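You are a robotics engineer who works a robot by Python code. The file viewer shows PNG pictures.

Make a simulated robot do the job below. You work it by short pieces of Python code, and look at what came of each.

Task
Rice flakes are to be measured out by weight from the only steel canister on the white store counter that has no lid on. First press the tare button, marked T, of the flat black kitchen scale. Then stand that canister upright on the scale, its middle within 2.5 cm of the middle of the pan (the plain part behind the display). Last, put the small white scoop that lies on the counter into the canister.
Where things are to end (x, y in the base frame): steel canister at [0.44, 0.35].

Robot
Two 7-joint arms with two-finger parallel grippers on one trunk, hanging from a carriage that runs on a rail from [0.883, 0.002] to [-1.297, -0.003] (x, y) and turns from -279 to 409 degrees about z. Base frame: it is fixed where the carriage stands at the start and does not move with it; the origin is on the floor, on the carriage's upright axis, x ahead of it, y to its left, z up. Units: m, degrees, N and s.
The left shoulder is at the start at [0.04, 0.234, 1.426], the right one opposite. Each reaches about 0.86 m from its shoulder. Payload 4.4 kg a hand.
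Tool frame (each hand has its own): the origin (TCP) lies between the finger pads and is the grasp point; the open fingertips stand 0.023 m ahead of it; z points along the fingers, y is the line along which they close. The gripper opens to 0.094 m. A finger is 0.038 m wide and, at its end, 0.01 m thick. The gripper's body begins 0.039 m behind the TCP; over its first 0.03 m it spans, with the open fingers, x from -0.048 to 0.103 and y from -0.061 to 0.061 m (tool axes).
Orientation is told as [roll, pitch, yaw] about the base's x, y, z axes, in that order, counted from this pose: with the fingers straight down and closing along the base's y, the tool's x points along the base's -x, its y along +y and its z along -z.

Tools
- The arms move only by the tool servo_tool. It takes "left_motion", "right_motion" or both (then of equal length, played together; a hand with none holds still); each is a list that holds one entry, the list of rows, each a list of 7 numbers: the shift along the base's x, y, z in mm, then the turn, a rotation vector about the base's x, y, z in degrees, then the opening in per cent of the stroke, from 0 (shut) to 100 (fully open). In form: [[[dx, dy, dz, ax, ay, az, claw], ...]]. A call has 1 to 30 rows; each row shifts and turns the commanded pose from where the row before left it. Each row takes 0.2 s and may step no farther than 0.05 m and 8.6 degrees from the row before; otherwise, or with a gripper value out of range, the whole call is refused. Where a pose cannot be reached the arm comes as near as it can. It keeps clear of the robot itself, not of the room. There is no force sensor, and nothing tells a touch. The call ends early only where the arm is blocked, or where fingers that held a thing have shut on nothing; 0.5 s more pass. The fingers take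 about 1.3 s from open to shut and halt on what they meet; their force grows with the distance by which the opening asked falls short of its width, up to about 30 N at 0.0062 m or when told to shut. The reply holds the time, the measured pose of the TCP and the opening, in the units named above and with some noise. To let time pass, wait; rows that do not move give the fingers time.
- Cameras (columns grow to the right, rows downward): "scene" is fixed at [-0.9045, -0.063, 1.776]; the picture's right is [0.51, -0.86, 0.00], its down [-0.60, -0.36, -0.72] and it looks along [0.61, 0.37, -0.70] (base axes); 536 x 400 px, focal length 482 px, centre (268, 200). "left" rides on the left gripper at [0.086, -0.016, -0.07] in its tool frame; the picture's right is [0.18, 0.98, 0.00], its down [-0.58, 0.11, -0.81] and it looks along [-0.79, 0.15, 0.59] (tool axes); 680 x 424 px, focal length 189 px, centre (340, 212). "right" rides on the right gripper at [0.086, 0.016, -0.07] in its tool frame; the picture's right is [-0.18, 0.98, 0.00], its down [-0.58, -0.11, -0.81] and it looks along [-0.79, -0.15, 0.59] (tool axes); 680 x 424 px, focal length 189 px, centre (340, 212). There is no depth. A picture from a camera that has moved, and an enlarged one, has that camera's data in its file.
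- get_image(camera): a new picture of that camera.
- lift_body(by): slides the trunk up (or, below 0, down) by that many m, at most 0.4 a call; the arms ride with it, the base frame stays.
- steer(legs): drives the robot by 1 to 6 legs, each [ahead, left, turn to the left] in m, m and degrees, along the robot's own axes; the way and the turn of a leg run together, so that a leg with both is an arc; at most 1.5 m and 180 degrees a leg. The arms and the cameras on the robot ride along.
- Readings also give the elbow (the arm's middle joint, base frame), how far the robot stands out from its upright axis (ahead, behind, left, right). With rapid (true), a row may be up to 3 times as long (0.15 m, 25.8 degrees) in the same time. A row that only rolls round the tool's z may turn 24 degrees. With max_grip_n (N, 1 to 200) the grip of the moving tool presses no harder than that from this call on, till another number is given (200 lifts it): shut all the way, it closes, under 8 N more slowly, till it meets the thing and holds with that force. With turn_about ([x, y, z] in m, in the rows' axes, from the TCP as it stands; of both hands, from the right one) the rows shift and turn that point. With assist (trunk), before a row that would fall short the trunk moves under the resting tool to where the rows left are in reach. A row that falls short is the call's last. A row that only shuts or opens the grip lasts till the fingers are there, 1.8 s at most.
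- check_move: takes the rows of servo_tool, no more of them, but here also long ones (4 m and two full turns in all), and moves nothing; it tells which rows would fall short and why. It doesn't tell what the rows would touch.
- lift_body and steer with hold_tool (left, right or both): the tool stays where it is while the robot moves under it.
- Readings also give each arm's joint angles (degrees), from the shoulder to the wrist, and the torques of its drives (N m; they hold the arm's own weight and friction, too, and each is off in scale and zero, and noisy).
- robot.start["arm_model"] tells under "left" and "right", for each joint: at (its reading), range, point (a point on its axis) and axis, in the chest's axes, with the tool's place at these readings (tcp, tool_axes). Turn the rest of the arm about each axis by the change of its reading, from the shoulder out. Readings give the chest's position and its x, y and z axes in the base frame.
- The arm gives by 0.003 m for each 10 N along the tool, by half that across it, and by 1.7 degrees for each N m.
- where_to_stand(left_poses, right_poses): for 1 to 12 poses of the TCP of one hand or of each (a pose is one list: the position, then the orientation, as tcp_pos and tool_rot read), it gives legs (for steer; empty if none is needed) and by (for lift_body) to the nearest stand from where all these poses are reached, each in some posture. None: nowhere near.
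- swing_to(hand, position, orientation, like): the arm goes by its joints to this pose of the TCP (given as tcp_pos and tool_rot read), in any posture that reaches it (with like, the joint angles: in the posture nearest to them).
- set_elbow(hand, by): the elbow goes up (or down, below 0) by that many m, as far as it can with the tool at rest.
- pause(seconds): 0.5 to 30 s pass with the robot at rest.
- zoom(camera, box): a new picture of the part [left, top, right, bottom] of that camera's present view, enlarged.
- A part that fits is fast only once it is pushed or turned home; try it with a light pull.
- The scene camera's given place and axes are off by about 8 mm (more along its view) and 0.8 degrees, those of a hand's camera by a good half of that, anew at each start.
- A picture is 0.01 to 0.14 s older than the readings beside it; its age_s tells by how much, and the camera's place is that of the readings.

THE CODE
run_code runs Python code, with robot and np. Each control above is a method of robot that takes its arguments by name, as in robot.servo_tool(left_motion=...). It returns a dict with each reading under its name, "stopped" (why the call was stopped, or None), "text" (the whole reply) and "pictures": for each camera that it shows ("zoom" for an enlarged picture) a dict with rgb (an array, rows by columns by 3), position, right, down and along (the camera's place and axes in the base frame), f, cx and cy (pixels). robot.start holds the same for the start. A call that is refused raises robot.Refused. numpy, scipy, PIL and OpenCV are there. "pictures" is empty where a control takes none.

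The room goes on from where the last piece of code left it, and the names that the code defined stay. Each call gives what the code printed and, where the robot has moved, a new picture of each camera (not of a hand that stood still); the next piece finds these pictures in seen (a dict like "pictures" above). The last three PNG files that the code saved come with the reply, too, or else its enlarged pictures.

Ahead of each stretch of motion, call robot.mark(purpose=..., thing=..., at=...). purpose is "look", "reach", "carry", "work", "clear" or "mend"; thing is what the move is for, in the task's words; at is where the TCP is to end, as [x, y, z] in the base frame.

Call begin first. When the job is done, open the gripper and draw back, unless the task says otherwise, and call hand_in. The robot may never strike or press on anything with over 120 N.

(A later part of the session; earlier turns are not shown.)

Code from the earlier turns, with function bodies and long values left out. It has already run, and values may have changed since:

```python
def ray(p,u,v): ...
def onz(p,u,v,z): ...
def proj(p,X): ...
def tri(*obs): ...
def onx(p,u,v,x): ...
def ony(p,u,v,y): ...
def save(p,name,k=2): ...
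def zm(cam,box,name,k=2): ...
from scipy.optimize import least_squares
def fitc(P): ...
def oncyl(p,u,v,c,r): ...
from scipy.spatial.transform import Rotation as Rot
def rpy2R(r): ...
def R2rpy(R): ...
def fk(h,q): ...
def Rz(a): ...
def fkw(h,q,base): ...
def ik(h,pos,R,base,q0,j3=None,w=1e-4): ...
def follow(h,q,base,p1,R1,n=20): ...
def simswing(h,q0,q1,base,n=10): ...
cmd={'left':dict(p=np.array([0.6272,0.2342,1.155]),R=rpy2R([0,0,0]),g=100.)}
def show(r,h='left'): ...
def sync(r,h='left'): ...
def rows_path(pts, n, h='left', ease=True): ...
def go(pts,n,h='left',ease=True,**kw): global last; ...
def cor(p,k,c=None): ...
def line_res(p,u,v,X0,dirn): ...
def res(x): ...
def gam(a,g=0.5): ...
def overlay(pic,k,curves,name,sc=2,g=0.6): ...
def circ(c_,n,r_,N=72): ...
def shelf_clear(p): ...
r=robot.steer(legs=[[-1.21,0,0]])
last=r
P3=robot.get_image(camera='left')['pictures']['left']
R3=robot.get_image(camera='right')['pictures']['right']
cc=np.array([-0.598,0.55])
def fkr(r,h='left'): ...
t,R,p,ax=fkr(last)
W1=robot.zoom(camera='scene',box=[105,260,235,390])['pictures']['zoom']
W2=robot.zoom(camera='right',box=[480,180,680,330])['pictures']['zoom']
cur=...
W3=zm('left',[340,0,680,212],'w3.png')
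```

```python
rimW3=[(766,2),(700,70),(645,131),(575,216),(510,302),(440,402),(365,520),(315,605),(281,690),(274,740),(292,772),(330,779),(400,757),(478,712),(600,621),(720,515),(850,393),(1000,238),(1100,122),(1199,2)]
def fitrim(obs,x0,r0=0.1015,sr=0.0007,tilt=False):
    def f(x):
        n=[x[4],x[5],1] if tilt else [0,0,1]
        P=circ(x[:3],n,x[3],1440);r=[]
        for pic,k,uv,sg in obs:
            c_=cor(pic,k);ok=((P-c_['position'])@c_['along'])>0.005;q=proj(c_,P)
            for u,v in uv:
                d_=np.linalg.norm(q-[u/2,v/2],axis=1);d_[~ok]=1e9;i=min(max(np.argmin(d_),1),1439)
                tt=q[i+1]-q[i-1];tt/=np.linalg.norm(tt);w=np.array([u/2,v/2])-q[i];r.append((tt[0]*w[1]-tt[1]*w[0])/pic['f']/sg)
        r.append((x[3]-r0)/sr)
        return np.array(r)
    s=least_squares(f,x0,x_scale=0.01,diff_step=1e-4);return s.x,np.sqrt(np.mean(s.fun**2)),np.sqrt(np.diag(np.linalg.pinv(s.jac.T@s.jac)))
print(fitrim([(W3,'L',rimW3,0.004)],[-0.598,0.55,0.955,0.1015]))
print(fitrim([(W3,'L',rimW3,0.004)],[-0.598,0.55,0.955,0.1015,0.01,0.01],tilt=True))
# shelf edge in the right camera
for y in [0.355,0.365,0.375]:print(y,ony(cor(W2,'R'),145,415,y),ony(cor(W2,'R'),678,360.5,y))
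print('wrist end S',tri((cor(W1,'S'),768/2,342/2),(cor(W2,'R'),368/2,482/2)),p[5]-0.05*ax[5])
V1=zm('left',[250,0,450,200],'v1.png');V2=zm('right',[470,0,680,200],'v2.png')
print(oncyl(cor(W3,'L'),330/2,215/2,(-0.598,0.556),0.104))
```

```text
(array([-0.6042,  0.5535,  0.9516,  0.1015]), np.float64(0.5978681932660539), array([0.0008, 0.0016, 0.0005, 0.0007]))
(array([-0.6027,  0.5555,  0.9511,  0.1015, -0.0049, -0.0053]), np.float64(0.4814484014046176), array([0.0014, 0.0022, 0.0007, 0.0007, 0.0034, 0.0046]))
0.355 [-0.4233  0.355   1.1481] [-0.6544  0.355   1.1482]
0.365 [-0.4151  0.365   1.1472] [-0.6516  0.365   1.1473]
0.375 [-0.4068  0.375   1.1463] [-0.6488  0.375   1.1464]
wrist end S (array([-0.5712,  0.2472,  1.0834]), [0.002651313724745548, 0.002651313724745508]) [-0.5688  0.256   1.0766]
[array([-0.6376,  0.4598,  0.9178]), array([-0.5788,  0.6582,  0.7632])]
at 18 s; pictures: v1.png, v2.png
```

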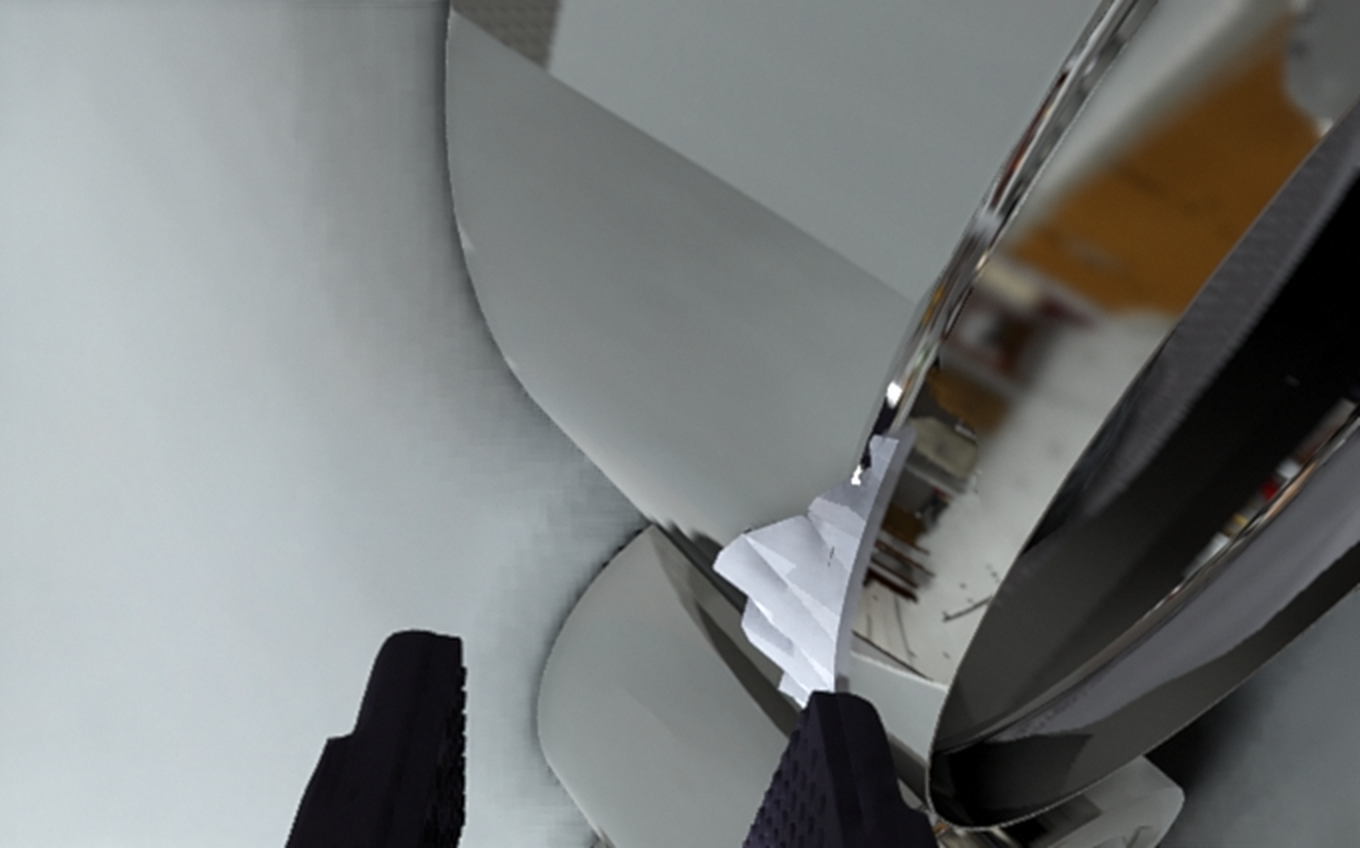

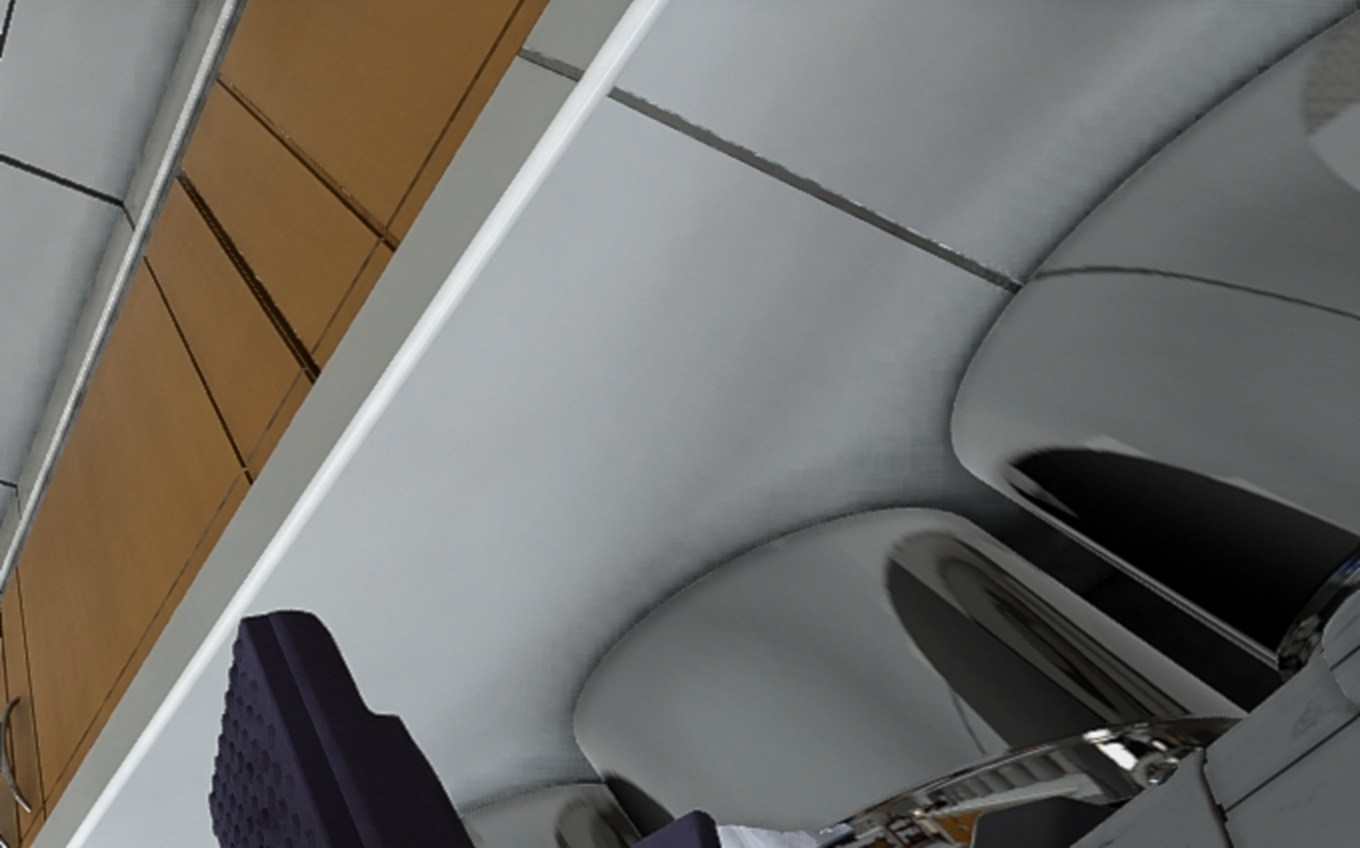

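```python
CC=np.array([-0.6035,0.554]);ZR=0.9515;RC=0.1012
def boxpts(lo,hi,n=7):
    return np.array(np.meshgrid(*[np.linspace(a_,b__,n) for a_,b__ in zip(lo,hi)])).reshape(3,-1).T
def handpts(w):
    return dict(inner=np.r_[boxpts([-0.019,w/2,-0.03],[0.019,w/2+0.01,0.023]),boxpts([-0.019,w/2,-0.04],[0.019,w/2+0.014,0.005])],
                outer=np.r_[boxpts([-0.019,-w/2-0.01,-0.03],[0.019,-w/2,0.023]),boxpts([-0.019,-w/2-0.014,-0.04],[0.019,-w/2,0.005])],
                body=boxpts([-0.03,-0.055,-0.1],[0.03,0.055,-0.039],12),cam=boxpts([0.065,-0.04,-0.1],[0.115,0.008,-0.05]))
def dwall(P,c_,zr,r_):return np.hypot(np.linalg.norm(P[:,:2]-c_,axis=1)-r_,np.maximum(P[:,2]-zr,0)).min()
def dshelf(P):
    dy=0.36-P[:,1];dz=1.146-P[:,2];d_=np.hypot(np.maximum(dy,0),np.maximum(dz,0));return np.where(d_>0,d_,np.maximum(dy,dz)).min()
def simpath(pts,n,c_,zr):
    rows,W=rows_path(pts,n);q=np.array(last['left_joint angles']);b_=(last['chest position'][0],last['robot x, y, heading'][2],last['chest position'][2])
    for w_ in W:
        R=Rot.from_rotvec(w_[3:6]).as_matrix()@cmd['left']['R'];q,e_,el=ik('left',w_[:3],R,b_,q,w=1e-3);_,_,p,ax=fkw('left',q,b_)
        wr=np.r_[circ(p[5]+0.037*ax[5],ax[5],0.031),circ(p[5]-0.037*ax[5],ax[5],0.031)];fa=np.concatenate([circ(p[5]+s_*ax[4],ax[4],0.035+0.05*s_) for s_ in np.linspace(0.04,0.32,15)])
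        print(w_[:3].round(3),R2rpy(R).round(0),int(w_[6]),{k:round(float(dwall(v@R.T+w_[:3],c_,zr,RC)),3) for k,v in handpts(w_[6]*0.00094).items()},'shelf',round(dshelf(wr),3),round(dshelf(fa),3),q.round(0),round(e_,4))
sync(last);cmd['left']['g']=50
th=np.radians(-13);GP=np.r_[CC+RC*np.array([np.sin(th),-np.cos(th)]),0.921];print(GP)
pa=[([-0.61,0.398,0.964],rpy2R([34,0,-9]),72),([-0.632,0.428,0.953],rpy2R([33,0,-13]),75)]
pb=[([-0.629,0.445,0.932],rpy2R([20,0,-13]),62),(GP,rpy2R([0,0,-13]),30)]
simpath(pa+pb,16,CC,ZR)
```

```text
[-0.6263  0.4554  0.921 ]
[-0.583  0.38   0.962] [32.  0. -4.] 50 {'inner': 0.032, 'outer': 0.079, 'body': 0.085, 'cam': 0.109} shelf 0.033 0.061 [ 46. -14.  42.  59. 114.  75. 153.] 0.0
[-0.587  0.382  0.963] [32.  0. -5.] 53 {'inner': 0.029, 'outer': 0.079, 'body': 0.085, 'cam': 0.108} shelf 0.032 0.061 [ 46. -15.  42.  61. 115.  75. 151.] 0.0
[-0.592  0.385  0.963] [33.  0. -6.] 59 {'inner': 0.026, 'outer': 0.077, 'body': 0.085, 'cam': 0.107} shelf 0.031 0.061 [ 45. -15.  42.  63. 115.  75. 149.] 0.0
[-0.599  0.389  0.964] [33. -0. -7.] 65 {'inner': 0.022, 'outer': 0.075, 'body': 0.083, 'cam': 0.105} shelf 0.029 0.06 [ 43. -16.  41.  66. 116.  74. 147.] 0.0
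[-0.607  0.395  0.964] [34. -0. -8.] 70 {'inner': 0.019, 'outer': 0.071, 'body': 0.081, 'cam': 0.102} shelf 0.025 0.057 [ 42. -16.  41.  68. 116.  73. 144.] 0.0
[-0.615  0.403  0.963] [ 34.   0. -10.] 72 {'inner': 0.014, 'outer': 0.065, 'body': 0.076, 'cam': 0.097} shelf 0.019 0.052 [ 40. -16.  42.  71. 118.  73. 141.] 0.0
[-0.626  0.415  0.959] [ 34.   0. -12.] 74 {'inner': 0.008, 'outer': 0.055, 'body': 0.067, 'cam': 0.089} shelf 0.013 0.046 [ 39. -16.  42.  74. 121.  72. 136.] 0.0
[-0.632  0.427  0.954] [ 33.   0. -13.] 74 {'inner': 0.011, 'outer': 0.046, 'body': 0.057, 'cam': 0.079} shelf 0.014 0.041 [ 38. -15.  43.  75. 123.  71. 134.] 0.0
[-0.632  0.434  0.948] [ 31.  -0. -13.] 73 {'inner': 0.012, 'outer': 0.04, 'body': 0.047, 'cam': 0.07} shelf 0.018 0.037 [ 39. -14.  44.  73. 125.  72. 133.] 0.0
[-0.63   0.439  0.94 ] [ 27.  -0. -13.] 69 {'inner': 0.011, 'outer': 0.035, 'body': 0.037, 'cam': 0.06} shelf 0.021 0.03 [ 40. -12.  46.  71. 127.  73. 131.] 0.0
[-0.629  0.444  0.934] [ 22.  -0. -13.] 63 {'inner': 0.01, 'outer': 0.031, 'body': 0.027, 'cam': 0.05} shelf 0.023 0.027 [ 42. -10.  49.  68. 130.  76. 129.] 0.0
[-0.628  0.447  0.929] [ 17.  -0. -13.] 58 {'inner': 0.011, 'outer': 0.028, 'body': 0.02, 'cam': 0.043} shelf 0.025 0.025 [ 44.  -9.  51.  66. 132.  78. 128.] 0.0
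[-0.628  0.45   0.926] [ 13.   0. -13.] 51 {'inner': 0.011, 'outer': 0.024, 'body': 0.016, 'cam': 0.037} shelf 0.026 0.023 [ 45.  -7.  53.  63. 134.  80. 126.] 0.0
[-0.627  0.452  0.924] [  8.   0. -13.] 44 {'inner': 0.012, 'outer': 0.021, 'body': 0.012, 'cam': 0.031} shelf 0.028 0.021 [ 47.  -6.  54.  61. 136.  83. 125.] 0.0
[-0.627  0.454  0.922] [  5.   0. -13.] 38 {'inner': 0.012, 'outer': 0.018, 'body': 0.01, 'cam': 0.027} shelf 0.029 0.018 [ 48.  -4.  56.  59. 137.  84. 125.] 0.0
[-0.626  0.455  0.921] [  2.   0. -13.] 33 {'inner': 0.012, 'outer': 0.016, 'body': 0.009, 'cam': 0.025} shelf 0.031 0.015 [ 49.  -3.  57.  57. 138.  86. 124.] 0.0
[-0.626  0.455  0.921] [ -0.   0. -13.] 30 {'inner': 0.012, 'outer': 0.014, 'body': 0.009, 'cam': 0.023} shelf 0.032 0.013 [ 50.  -2.  58.  55. 139.  87. 124.] 0.0
at 18 s; pictures: none, as the robot has not moved
```

```python
robot.mark(purpose='reach',thing='steel canister with no lid',at=[float(v) for v in GP])
pa=[([-0.612,0.405,0.964],rpy2R([35,0,-9]),75),([-0.631,0.432,0.949],rpy2R([32,0,-13]),75)]
r=go(pa,7)
t,R,p,ax=fkr(r);print(p[5])
P4=robot.get_image(camera='left')['pictures']['left']
overlay(P4,'L',[(circ([*CC,ZR],[0,0,1],RC),'red')],'p4.png')
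W4=zm('right',[470,130,680,360],'w4.png')
```

```text
stopped None t 20.3 | tcp [-0.6322, 0.4331, 0.9487] [32.0, 0.1, -13.0] w 0.0689 
 q [39.0, -14.0, 44.8, 73.6, 123.5, 70.8, 132.6] tau [22.2, -1.03, -4.38, 11.47, -0.84, -0.09, -0.25] 
 elbow [-0.9225, 0.1663, 1.0825] chest [-1.2111, -0.0039, 1.3564] [-1.2094, -0.0005, 0.9]
[-0.6514  0.3495  1.0861]
at 20 s; pictures: scene, left, p4.png, w4.png
```

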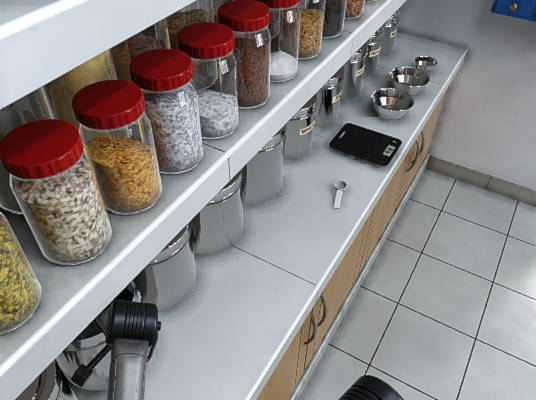

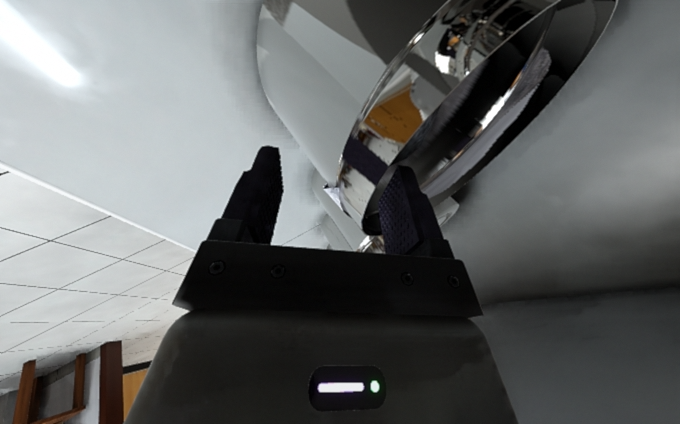

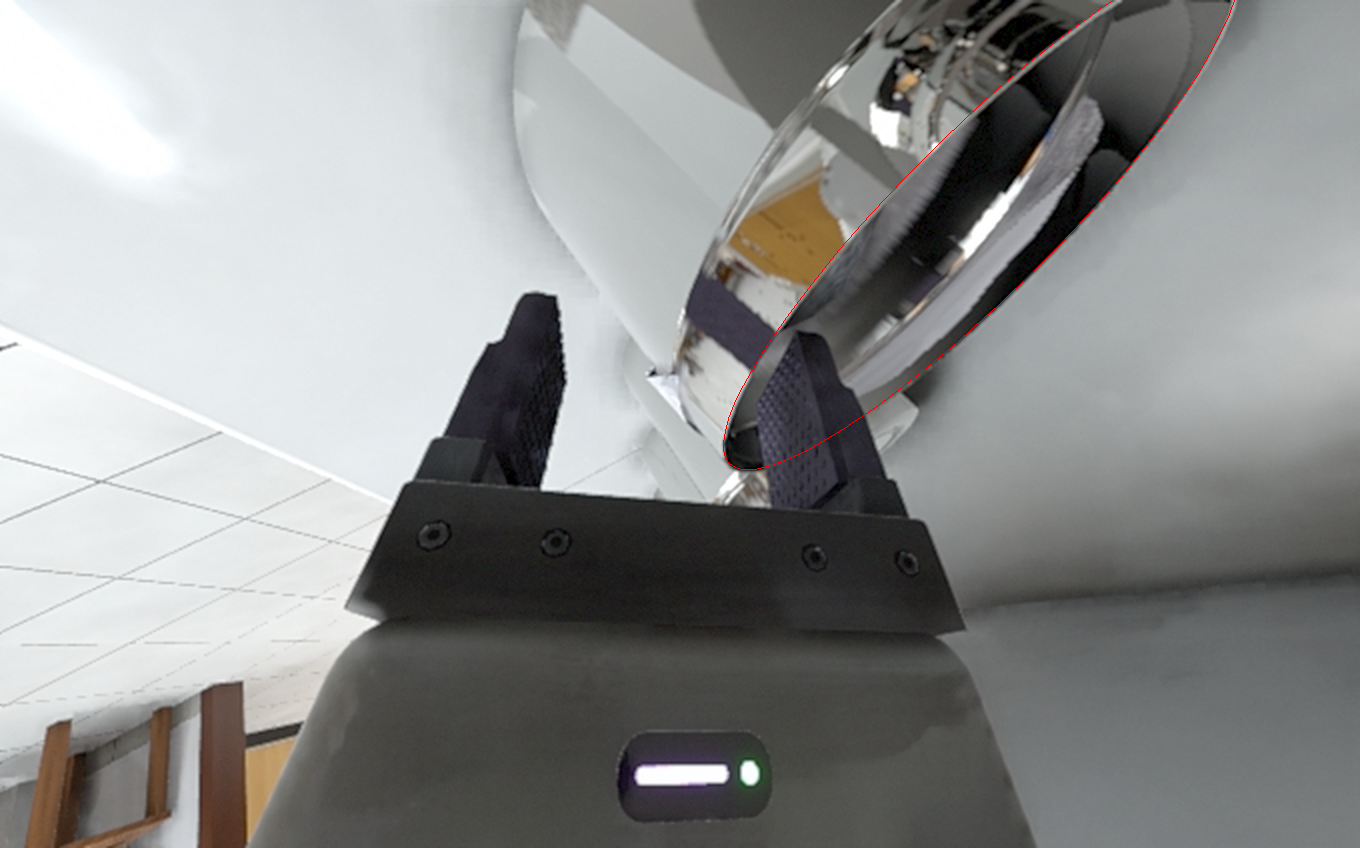

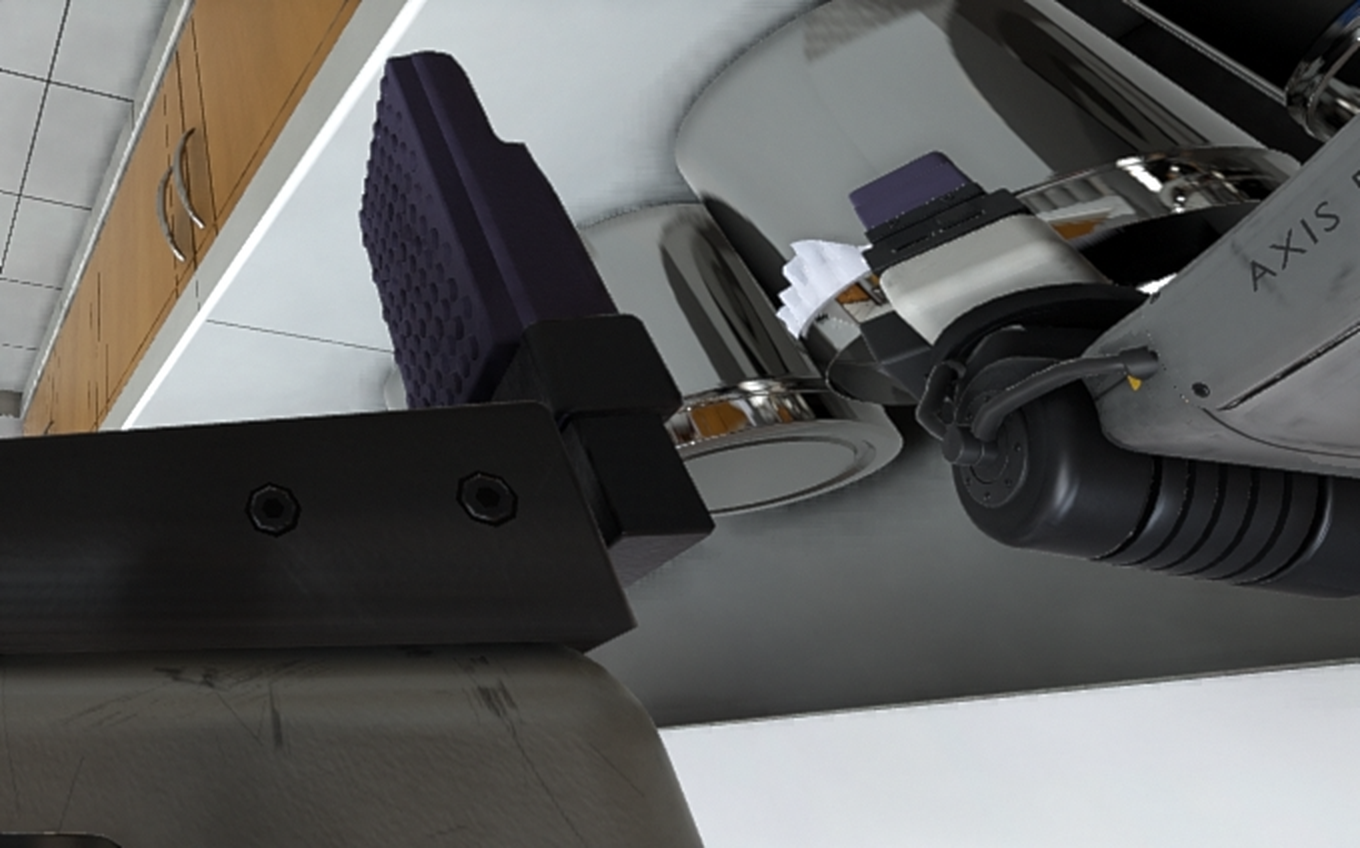

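```python
robot.mark(purpose='reach',thing='steel canister with no lid',at=[float(v) for v in GP])
cmd['left']['p']=np.array([-0.6318,0.4328,0.9488])
pb=[([-0.629,0.446,0.931],rpy2R([19,0,-13]),58),(GP,rpy2R([0,0,-13]),22)]
r=go(pb,7)
t,R,p,ax=fkr(r);print(p[5],p[4])
P5=robot.get_image(camera='left')['pictures']['left']
overlay(P5,'L',[(circ([*CC,ZR],[0,0,1],RC),'red')],'p5.png')
W5=zm('right',[470,130,680,360],'w5.png')
```

```text
stopped None t 22.2 | tcp [-0.6275, 0.4513, 0.9214] [0.0, 0.0, -13.2] w 0.0213 
 q [49.8, -2.6, 58.3, 55.1, 138.2, 86.6, 123.7] tau [23.41, 2.45, -4.02, 10.02, -0.47, 0.17, -0.12] 
 elbow [-0.8753, 0.2457, 1.1271] chest [-1.2111, -0.0038, 1.3566] [-1.2094, -0.0005, 0.9]
[-0.6274  0.4513  1.0834] [-0.7885  0.3003  1.0968]
at 22 s; pictures: scene, left, p5.png, w5.png
```

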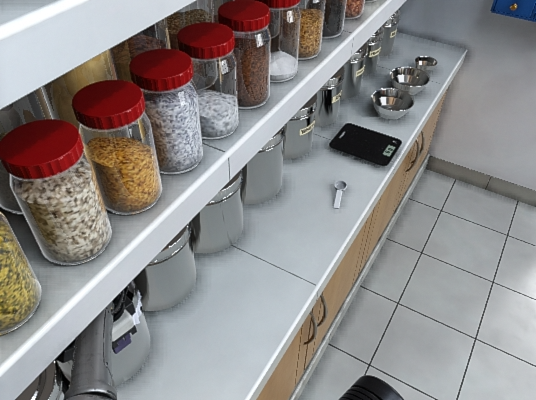

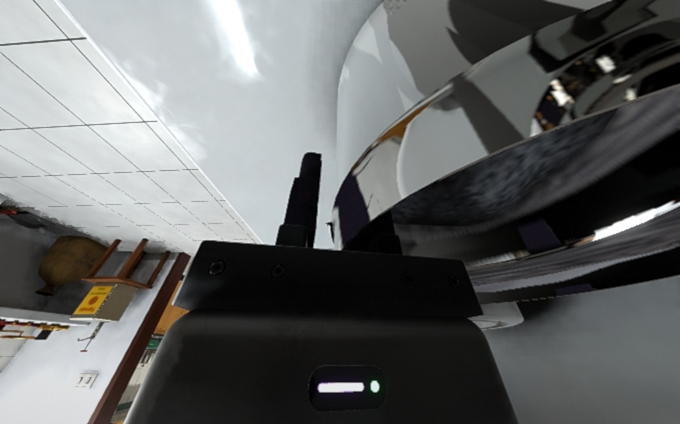

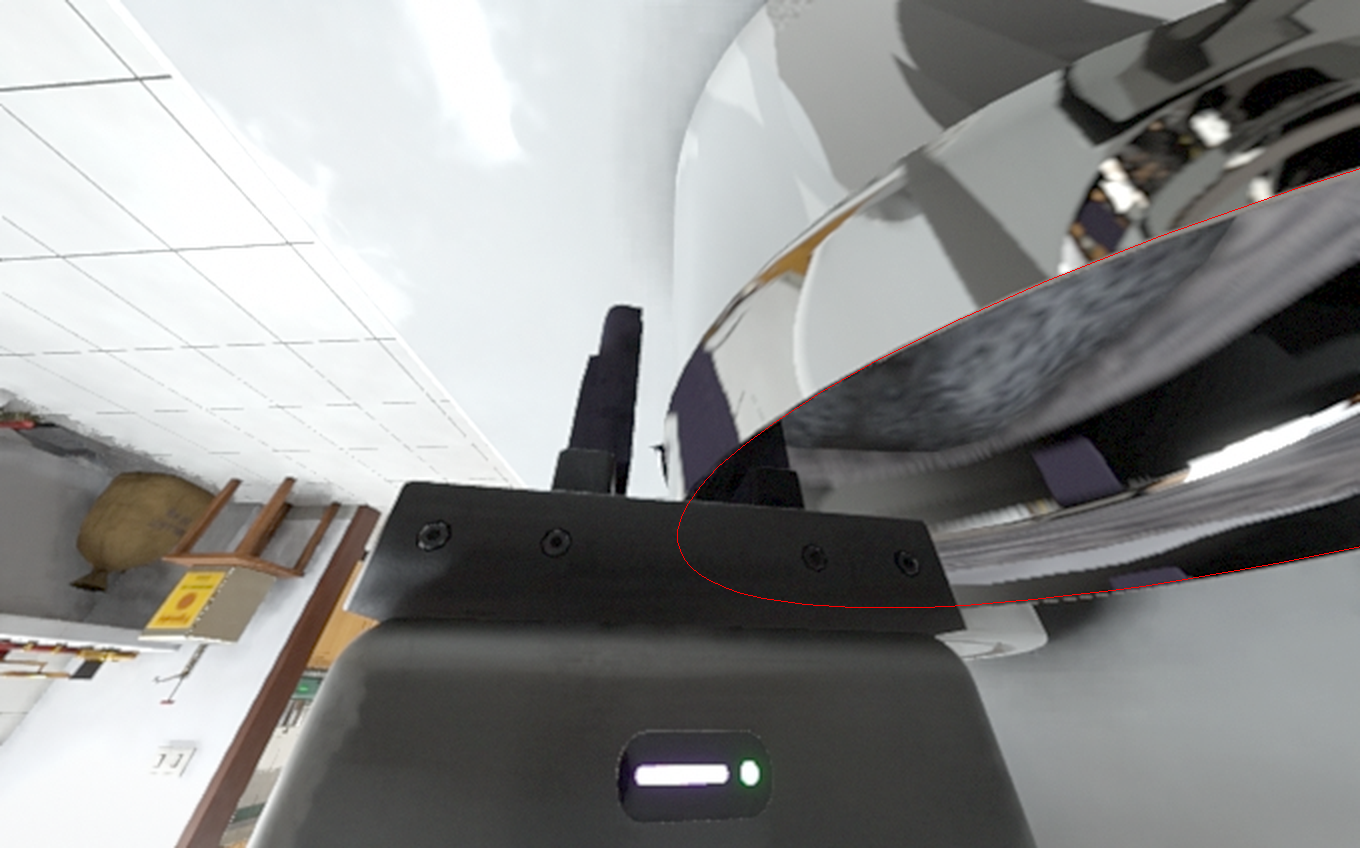

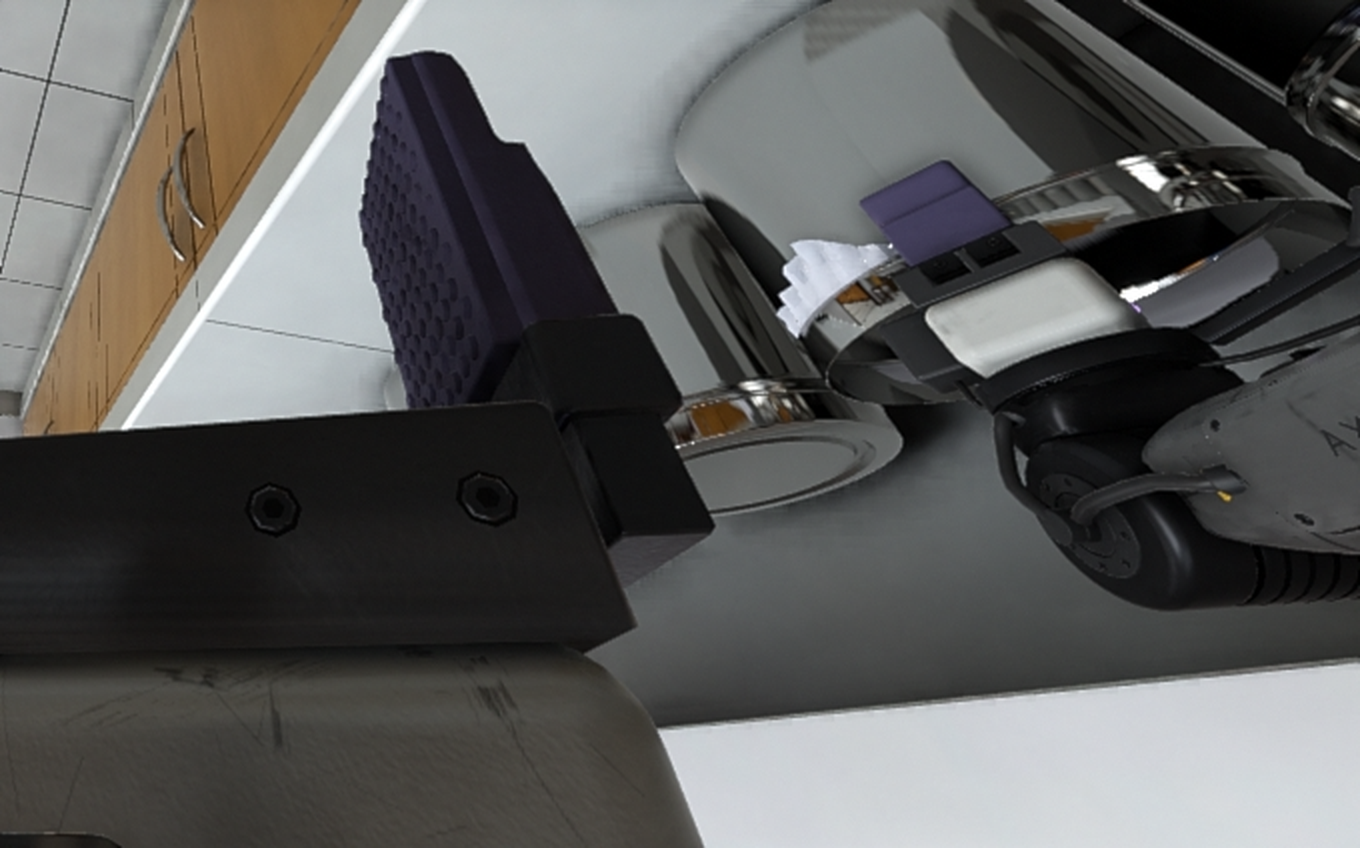

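```python
r=robot.servo_tool(left_motion=[[[0.5,2,0,0,0,0,15],[0,0,0,0,0,0,0]]]);last=r;show(r);cmd['left']['g']=0;cmd['left']['p']=cmd['left']['p']+[0.0005,0.002,0]
rG=r
P6=robot.get_image(camera='left')['pictures']['left']
overlay(P6,'L',[(circ([*CC,ZR],[0,0,1],RC),'red')],'p6.png')
W6=zm('right',[440,80,680,330],'w6.png');S6=zm('scene',[40,270,170,400],'s6.png')
```

```text
stopped None t 23.3 | tcp [-0.6269, 0.4564, 0.9209] [0.0, 0.1, -13.7] w 0.0069 
 q [49.9, -2.1, 58.3, 54.7, 138.3, 86.5, 123.0] tau [23.87, 1.63, -3.69, 9.62, -0.04, 0.74, 0.33] 
 elbow [-0.8791, 0.2494, 1.1262] chest [-1.211, -0.0035, 1.3566] [-1.2094, -0.0005, 0.9]
at 23 s; pictures: scene, left, p6.png, w6.png, s6.png
```

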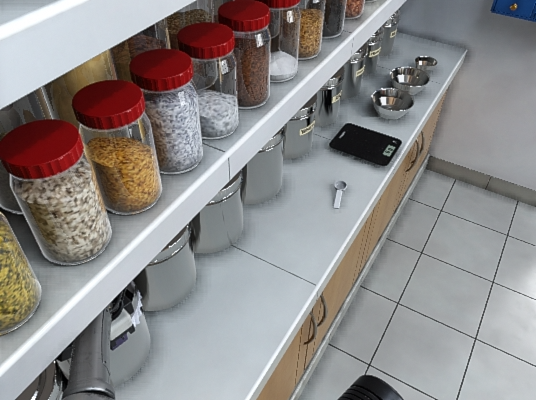

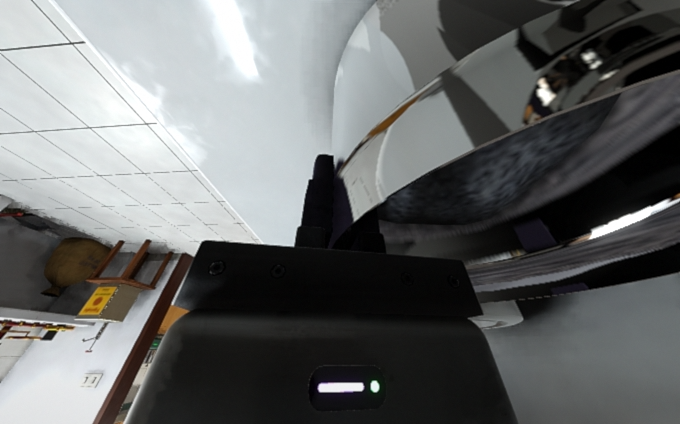

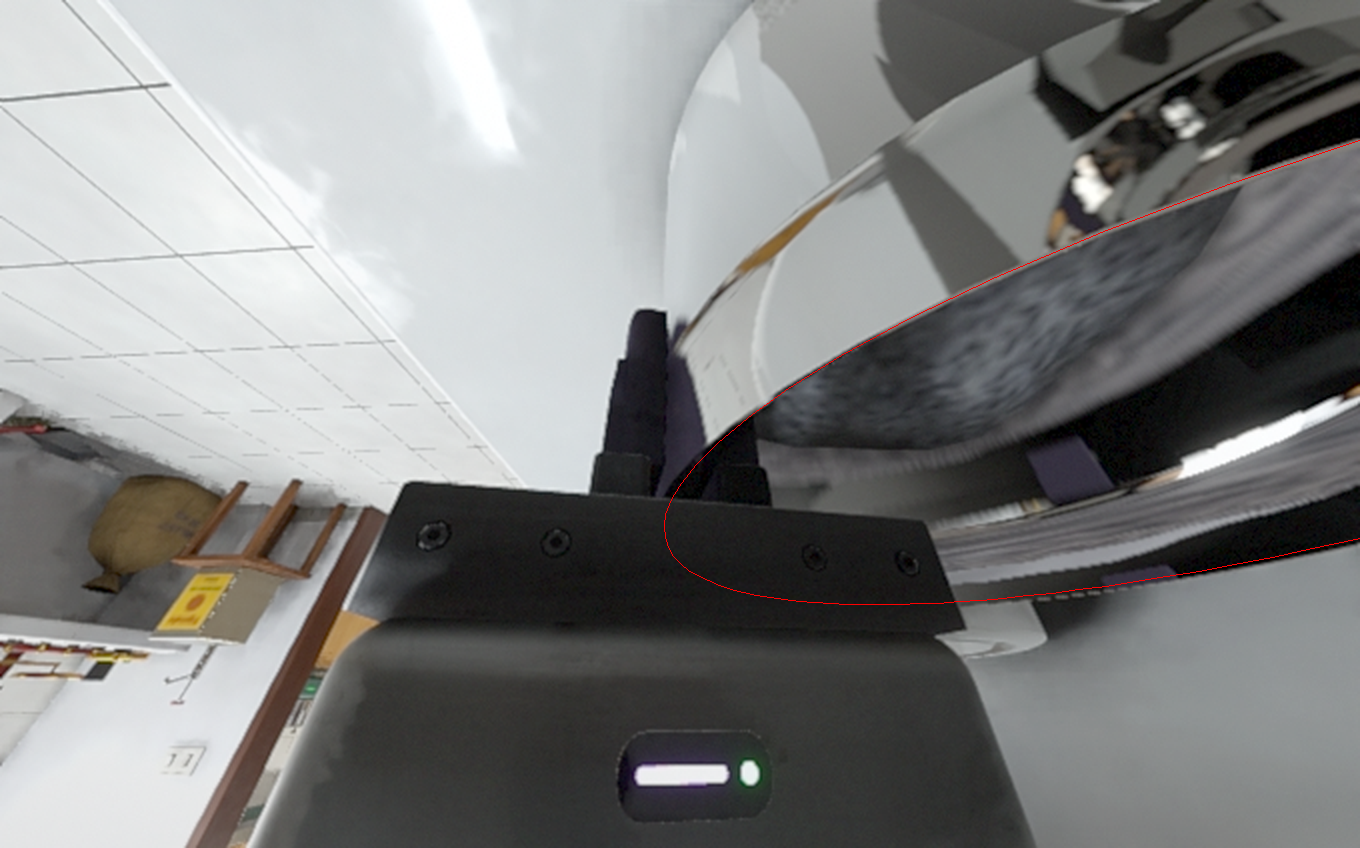

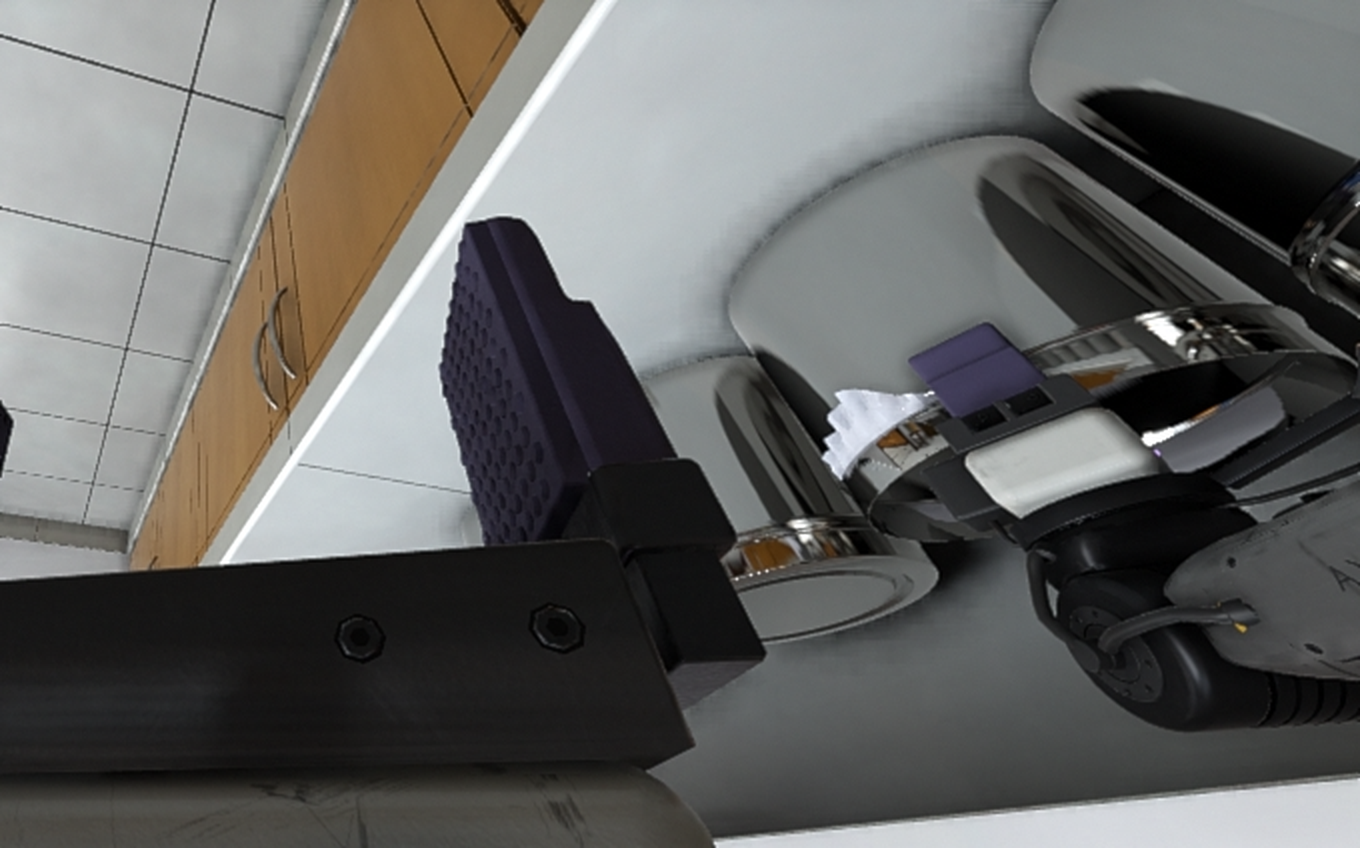

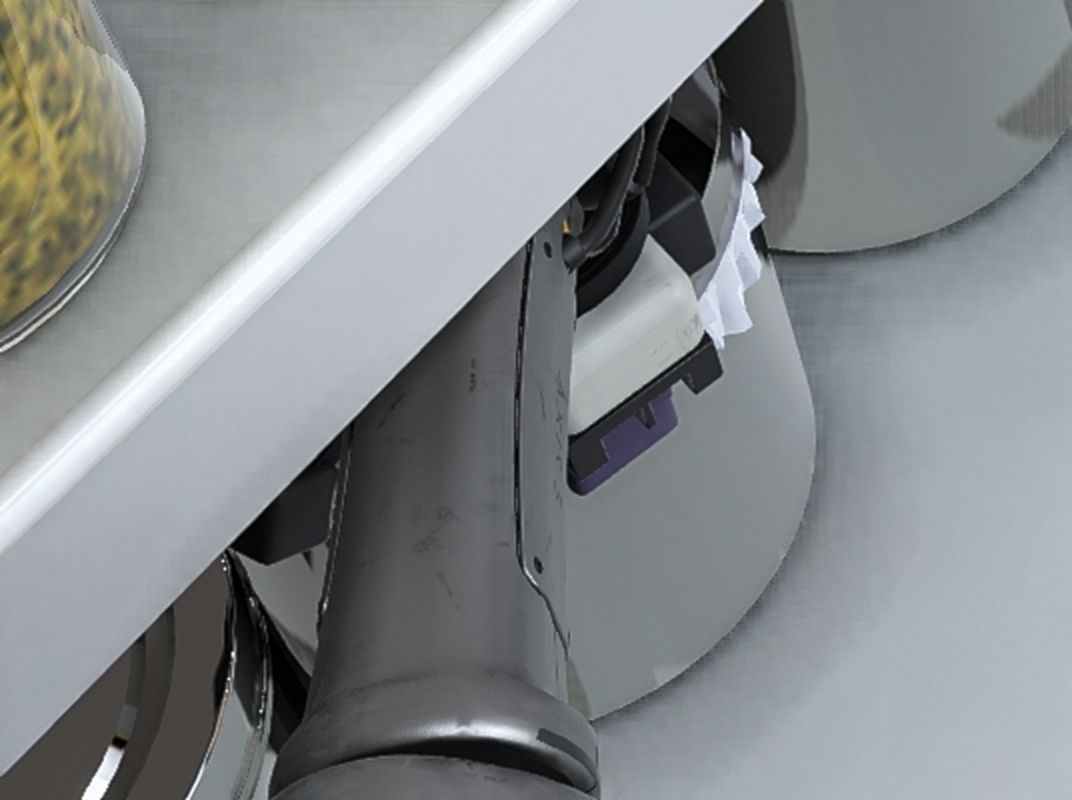

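```python
robot.mark(purpose='carry',thing='steel canister with no lid',at=[0.417,0.251,0.94])
p0=cmd['left']['p'].copy()
r=go([(p0+[0,-0.002,0.009],rpy2R([1.5,0,-13]),0),(p0+[0,-0.03,0.014],rpy2R([3,0,-13]),0)],5)
P7=robot.get_image(camera='left')['pictures']['left']
# canister pose in the tool frame at the grasp
RG=rpy2R(rG['left_tool_rot']);cT=RG.T@(np.r_[CC,ZR]-rG['left_tcp_pos']);nT=RG.T@[0,0,1]
def canpose(r):
    R=rpy2R(r['left_tool_rot']);return np.array(r['left_tcp_pos'])+R@cT,R@nT
c_,n_=canpose(r);print(c_,n_)
overlay(P7,'L',[(circ(c_,n_,RC),'red'),(circ(c_-0.211*n_,n_,RC),'yellow')],'p7.png')
W7=zm('right',[440,80,680,330],'w7.png');S7=zm('scene',[40,270,170,400],'s7.png')
```

```text
stopped None t 25.0 | tcp [-0.6293, 0.4227, 0.9357] [1.5, 0.1, -12.8] w 0.0115 
 q [49.0, -7.9, 57.5, 62.6, 135.8, 88.4, 123.6] tau [35.81, 5.04, -10.56, 16.41, -1.37, -1.03, -0.11] 
 elbow [-0.8778, 0.2129, 1.124] chest [-1.2122, -0.0049, 1.356] [-1.2094, -0.0005, 0.9]
[-0.6076  0.5198  0.9689] [-0.0058 -0.0255  0.9997]
at 25 s; pictures: scene, left, p7.png, w7.png, s7.png
```

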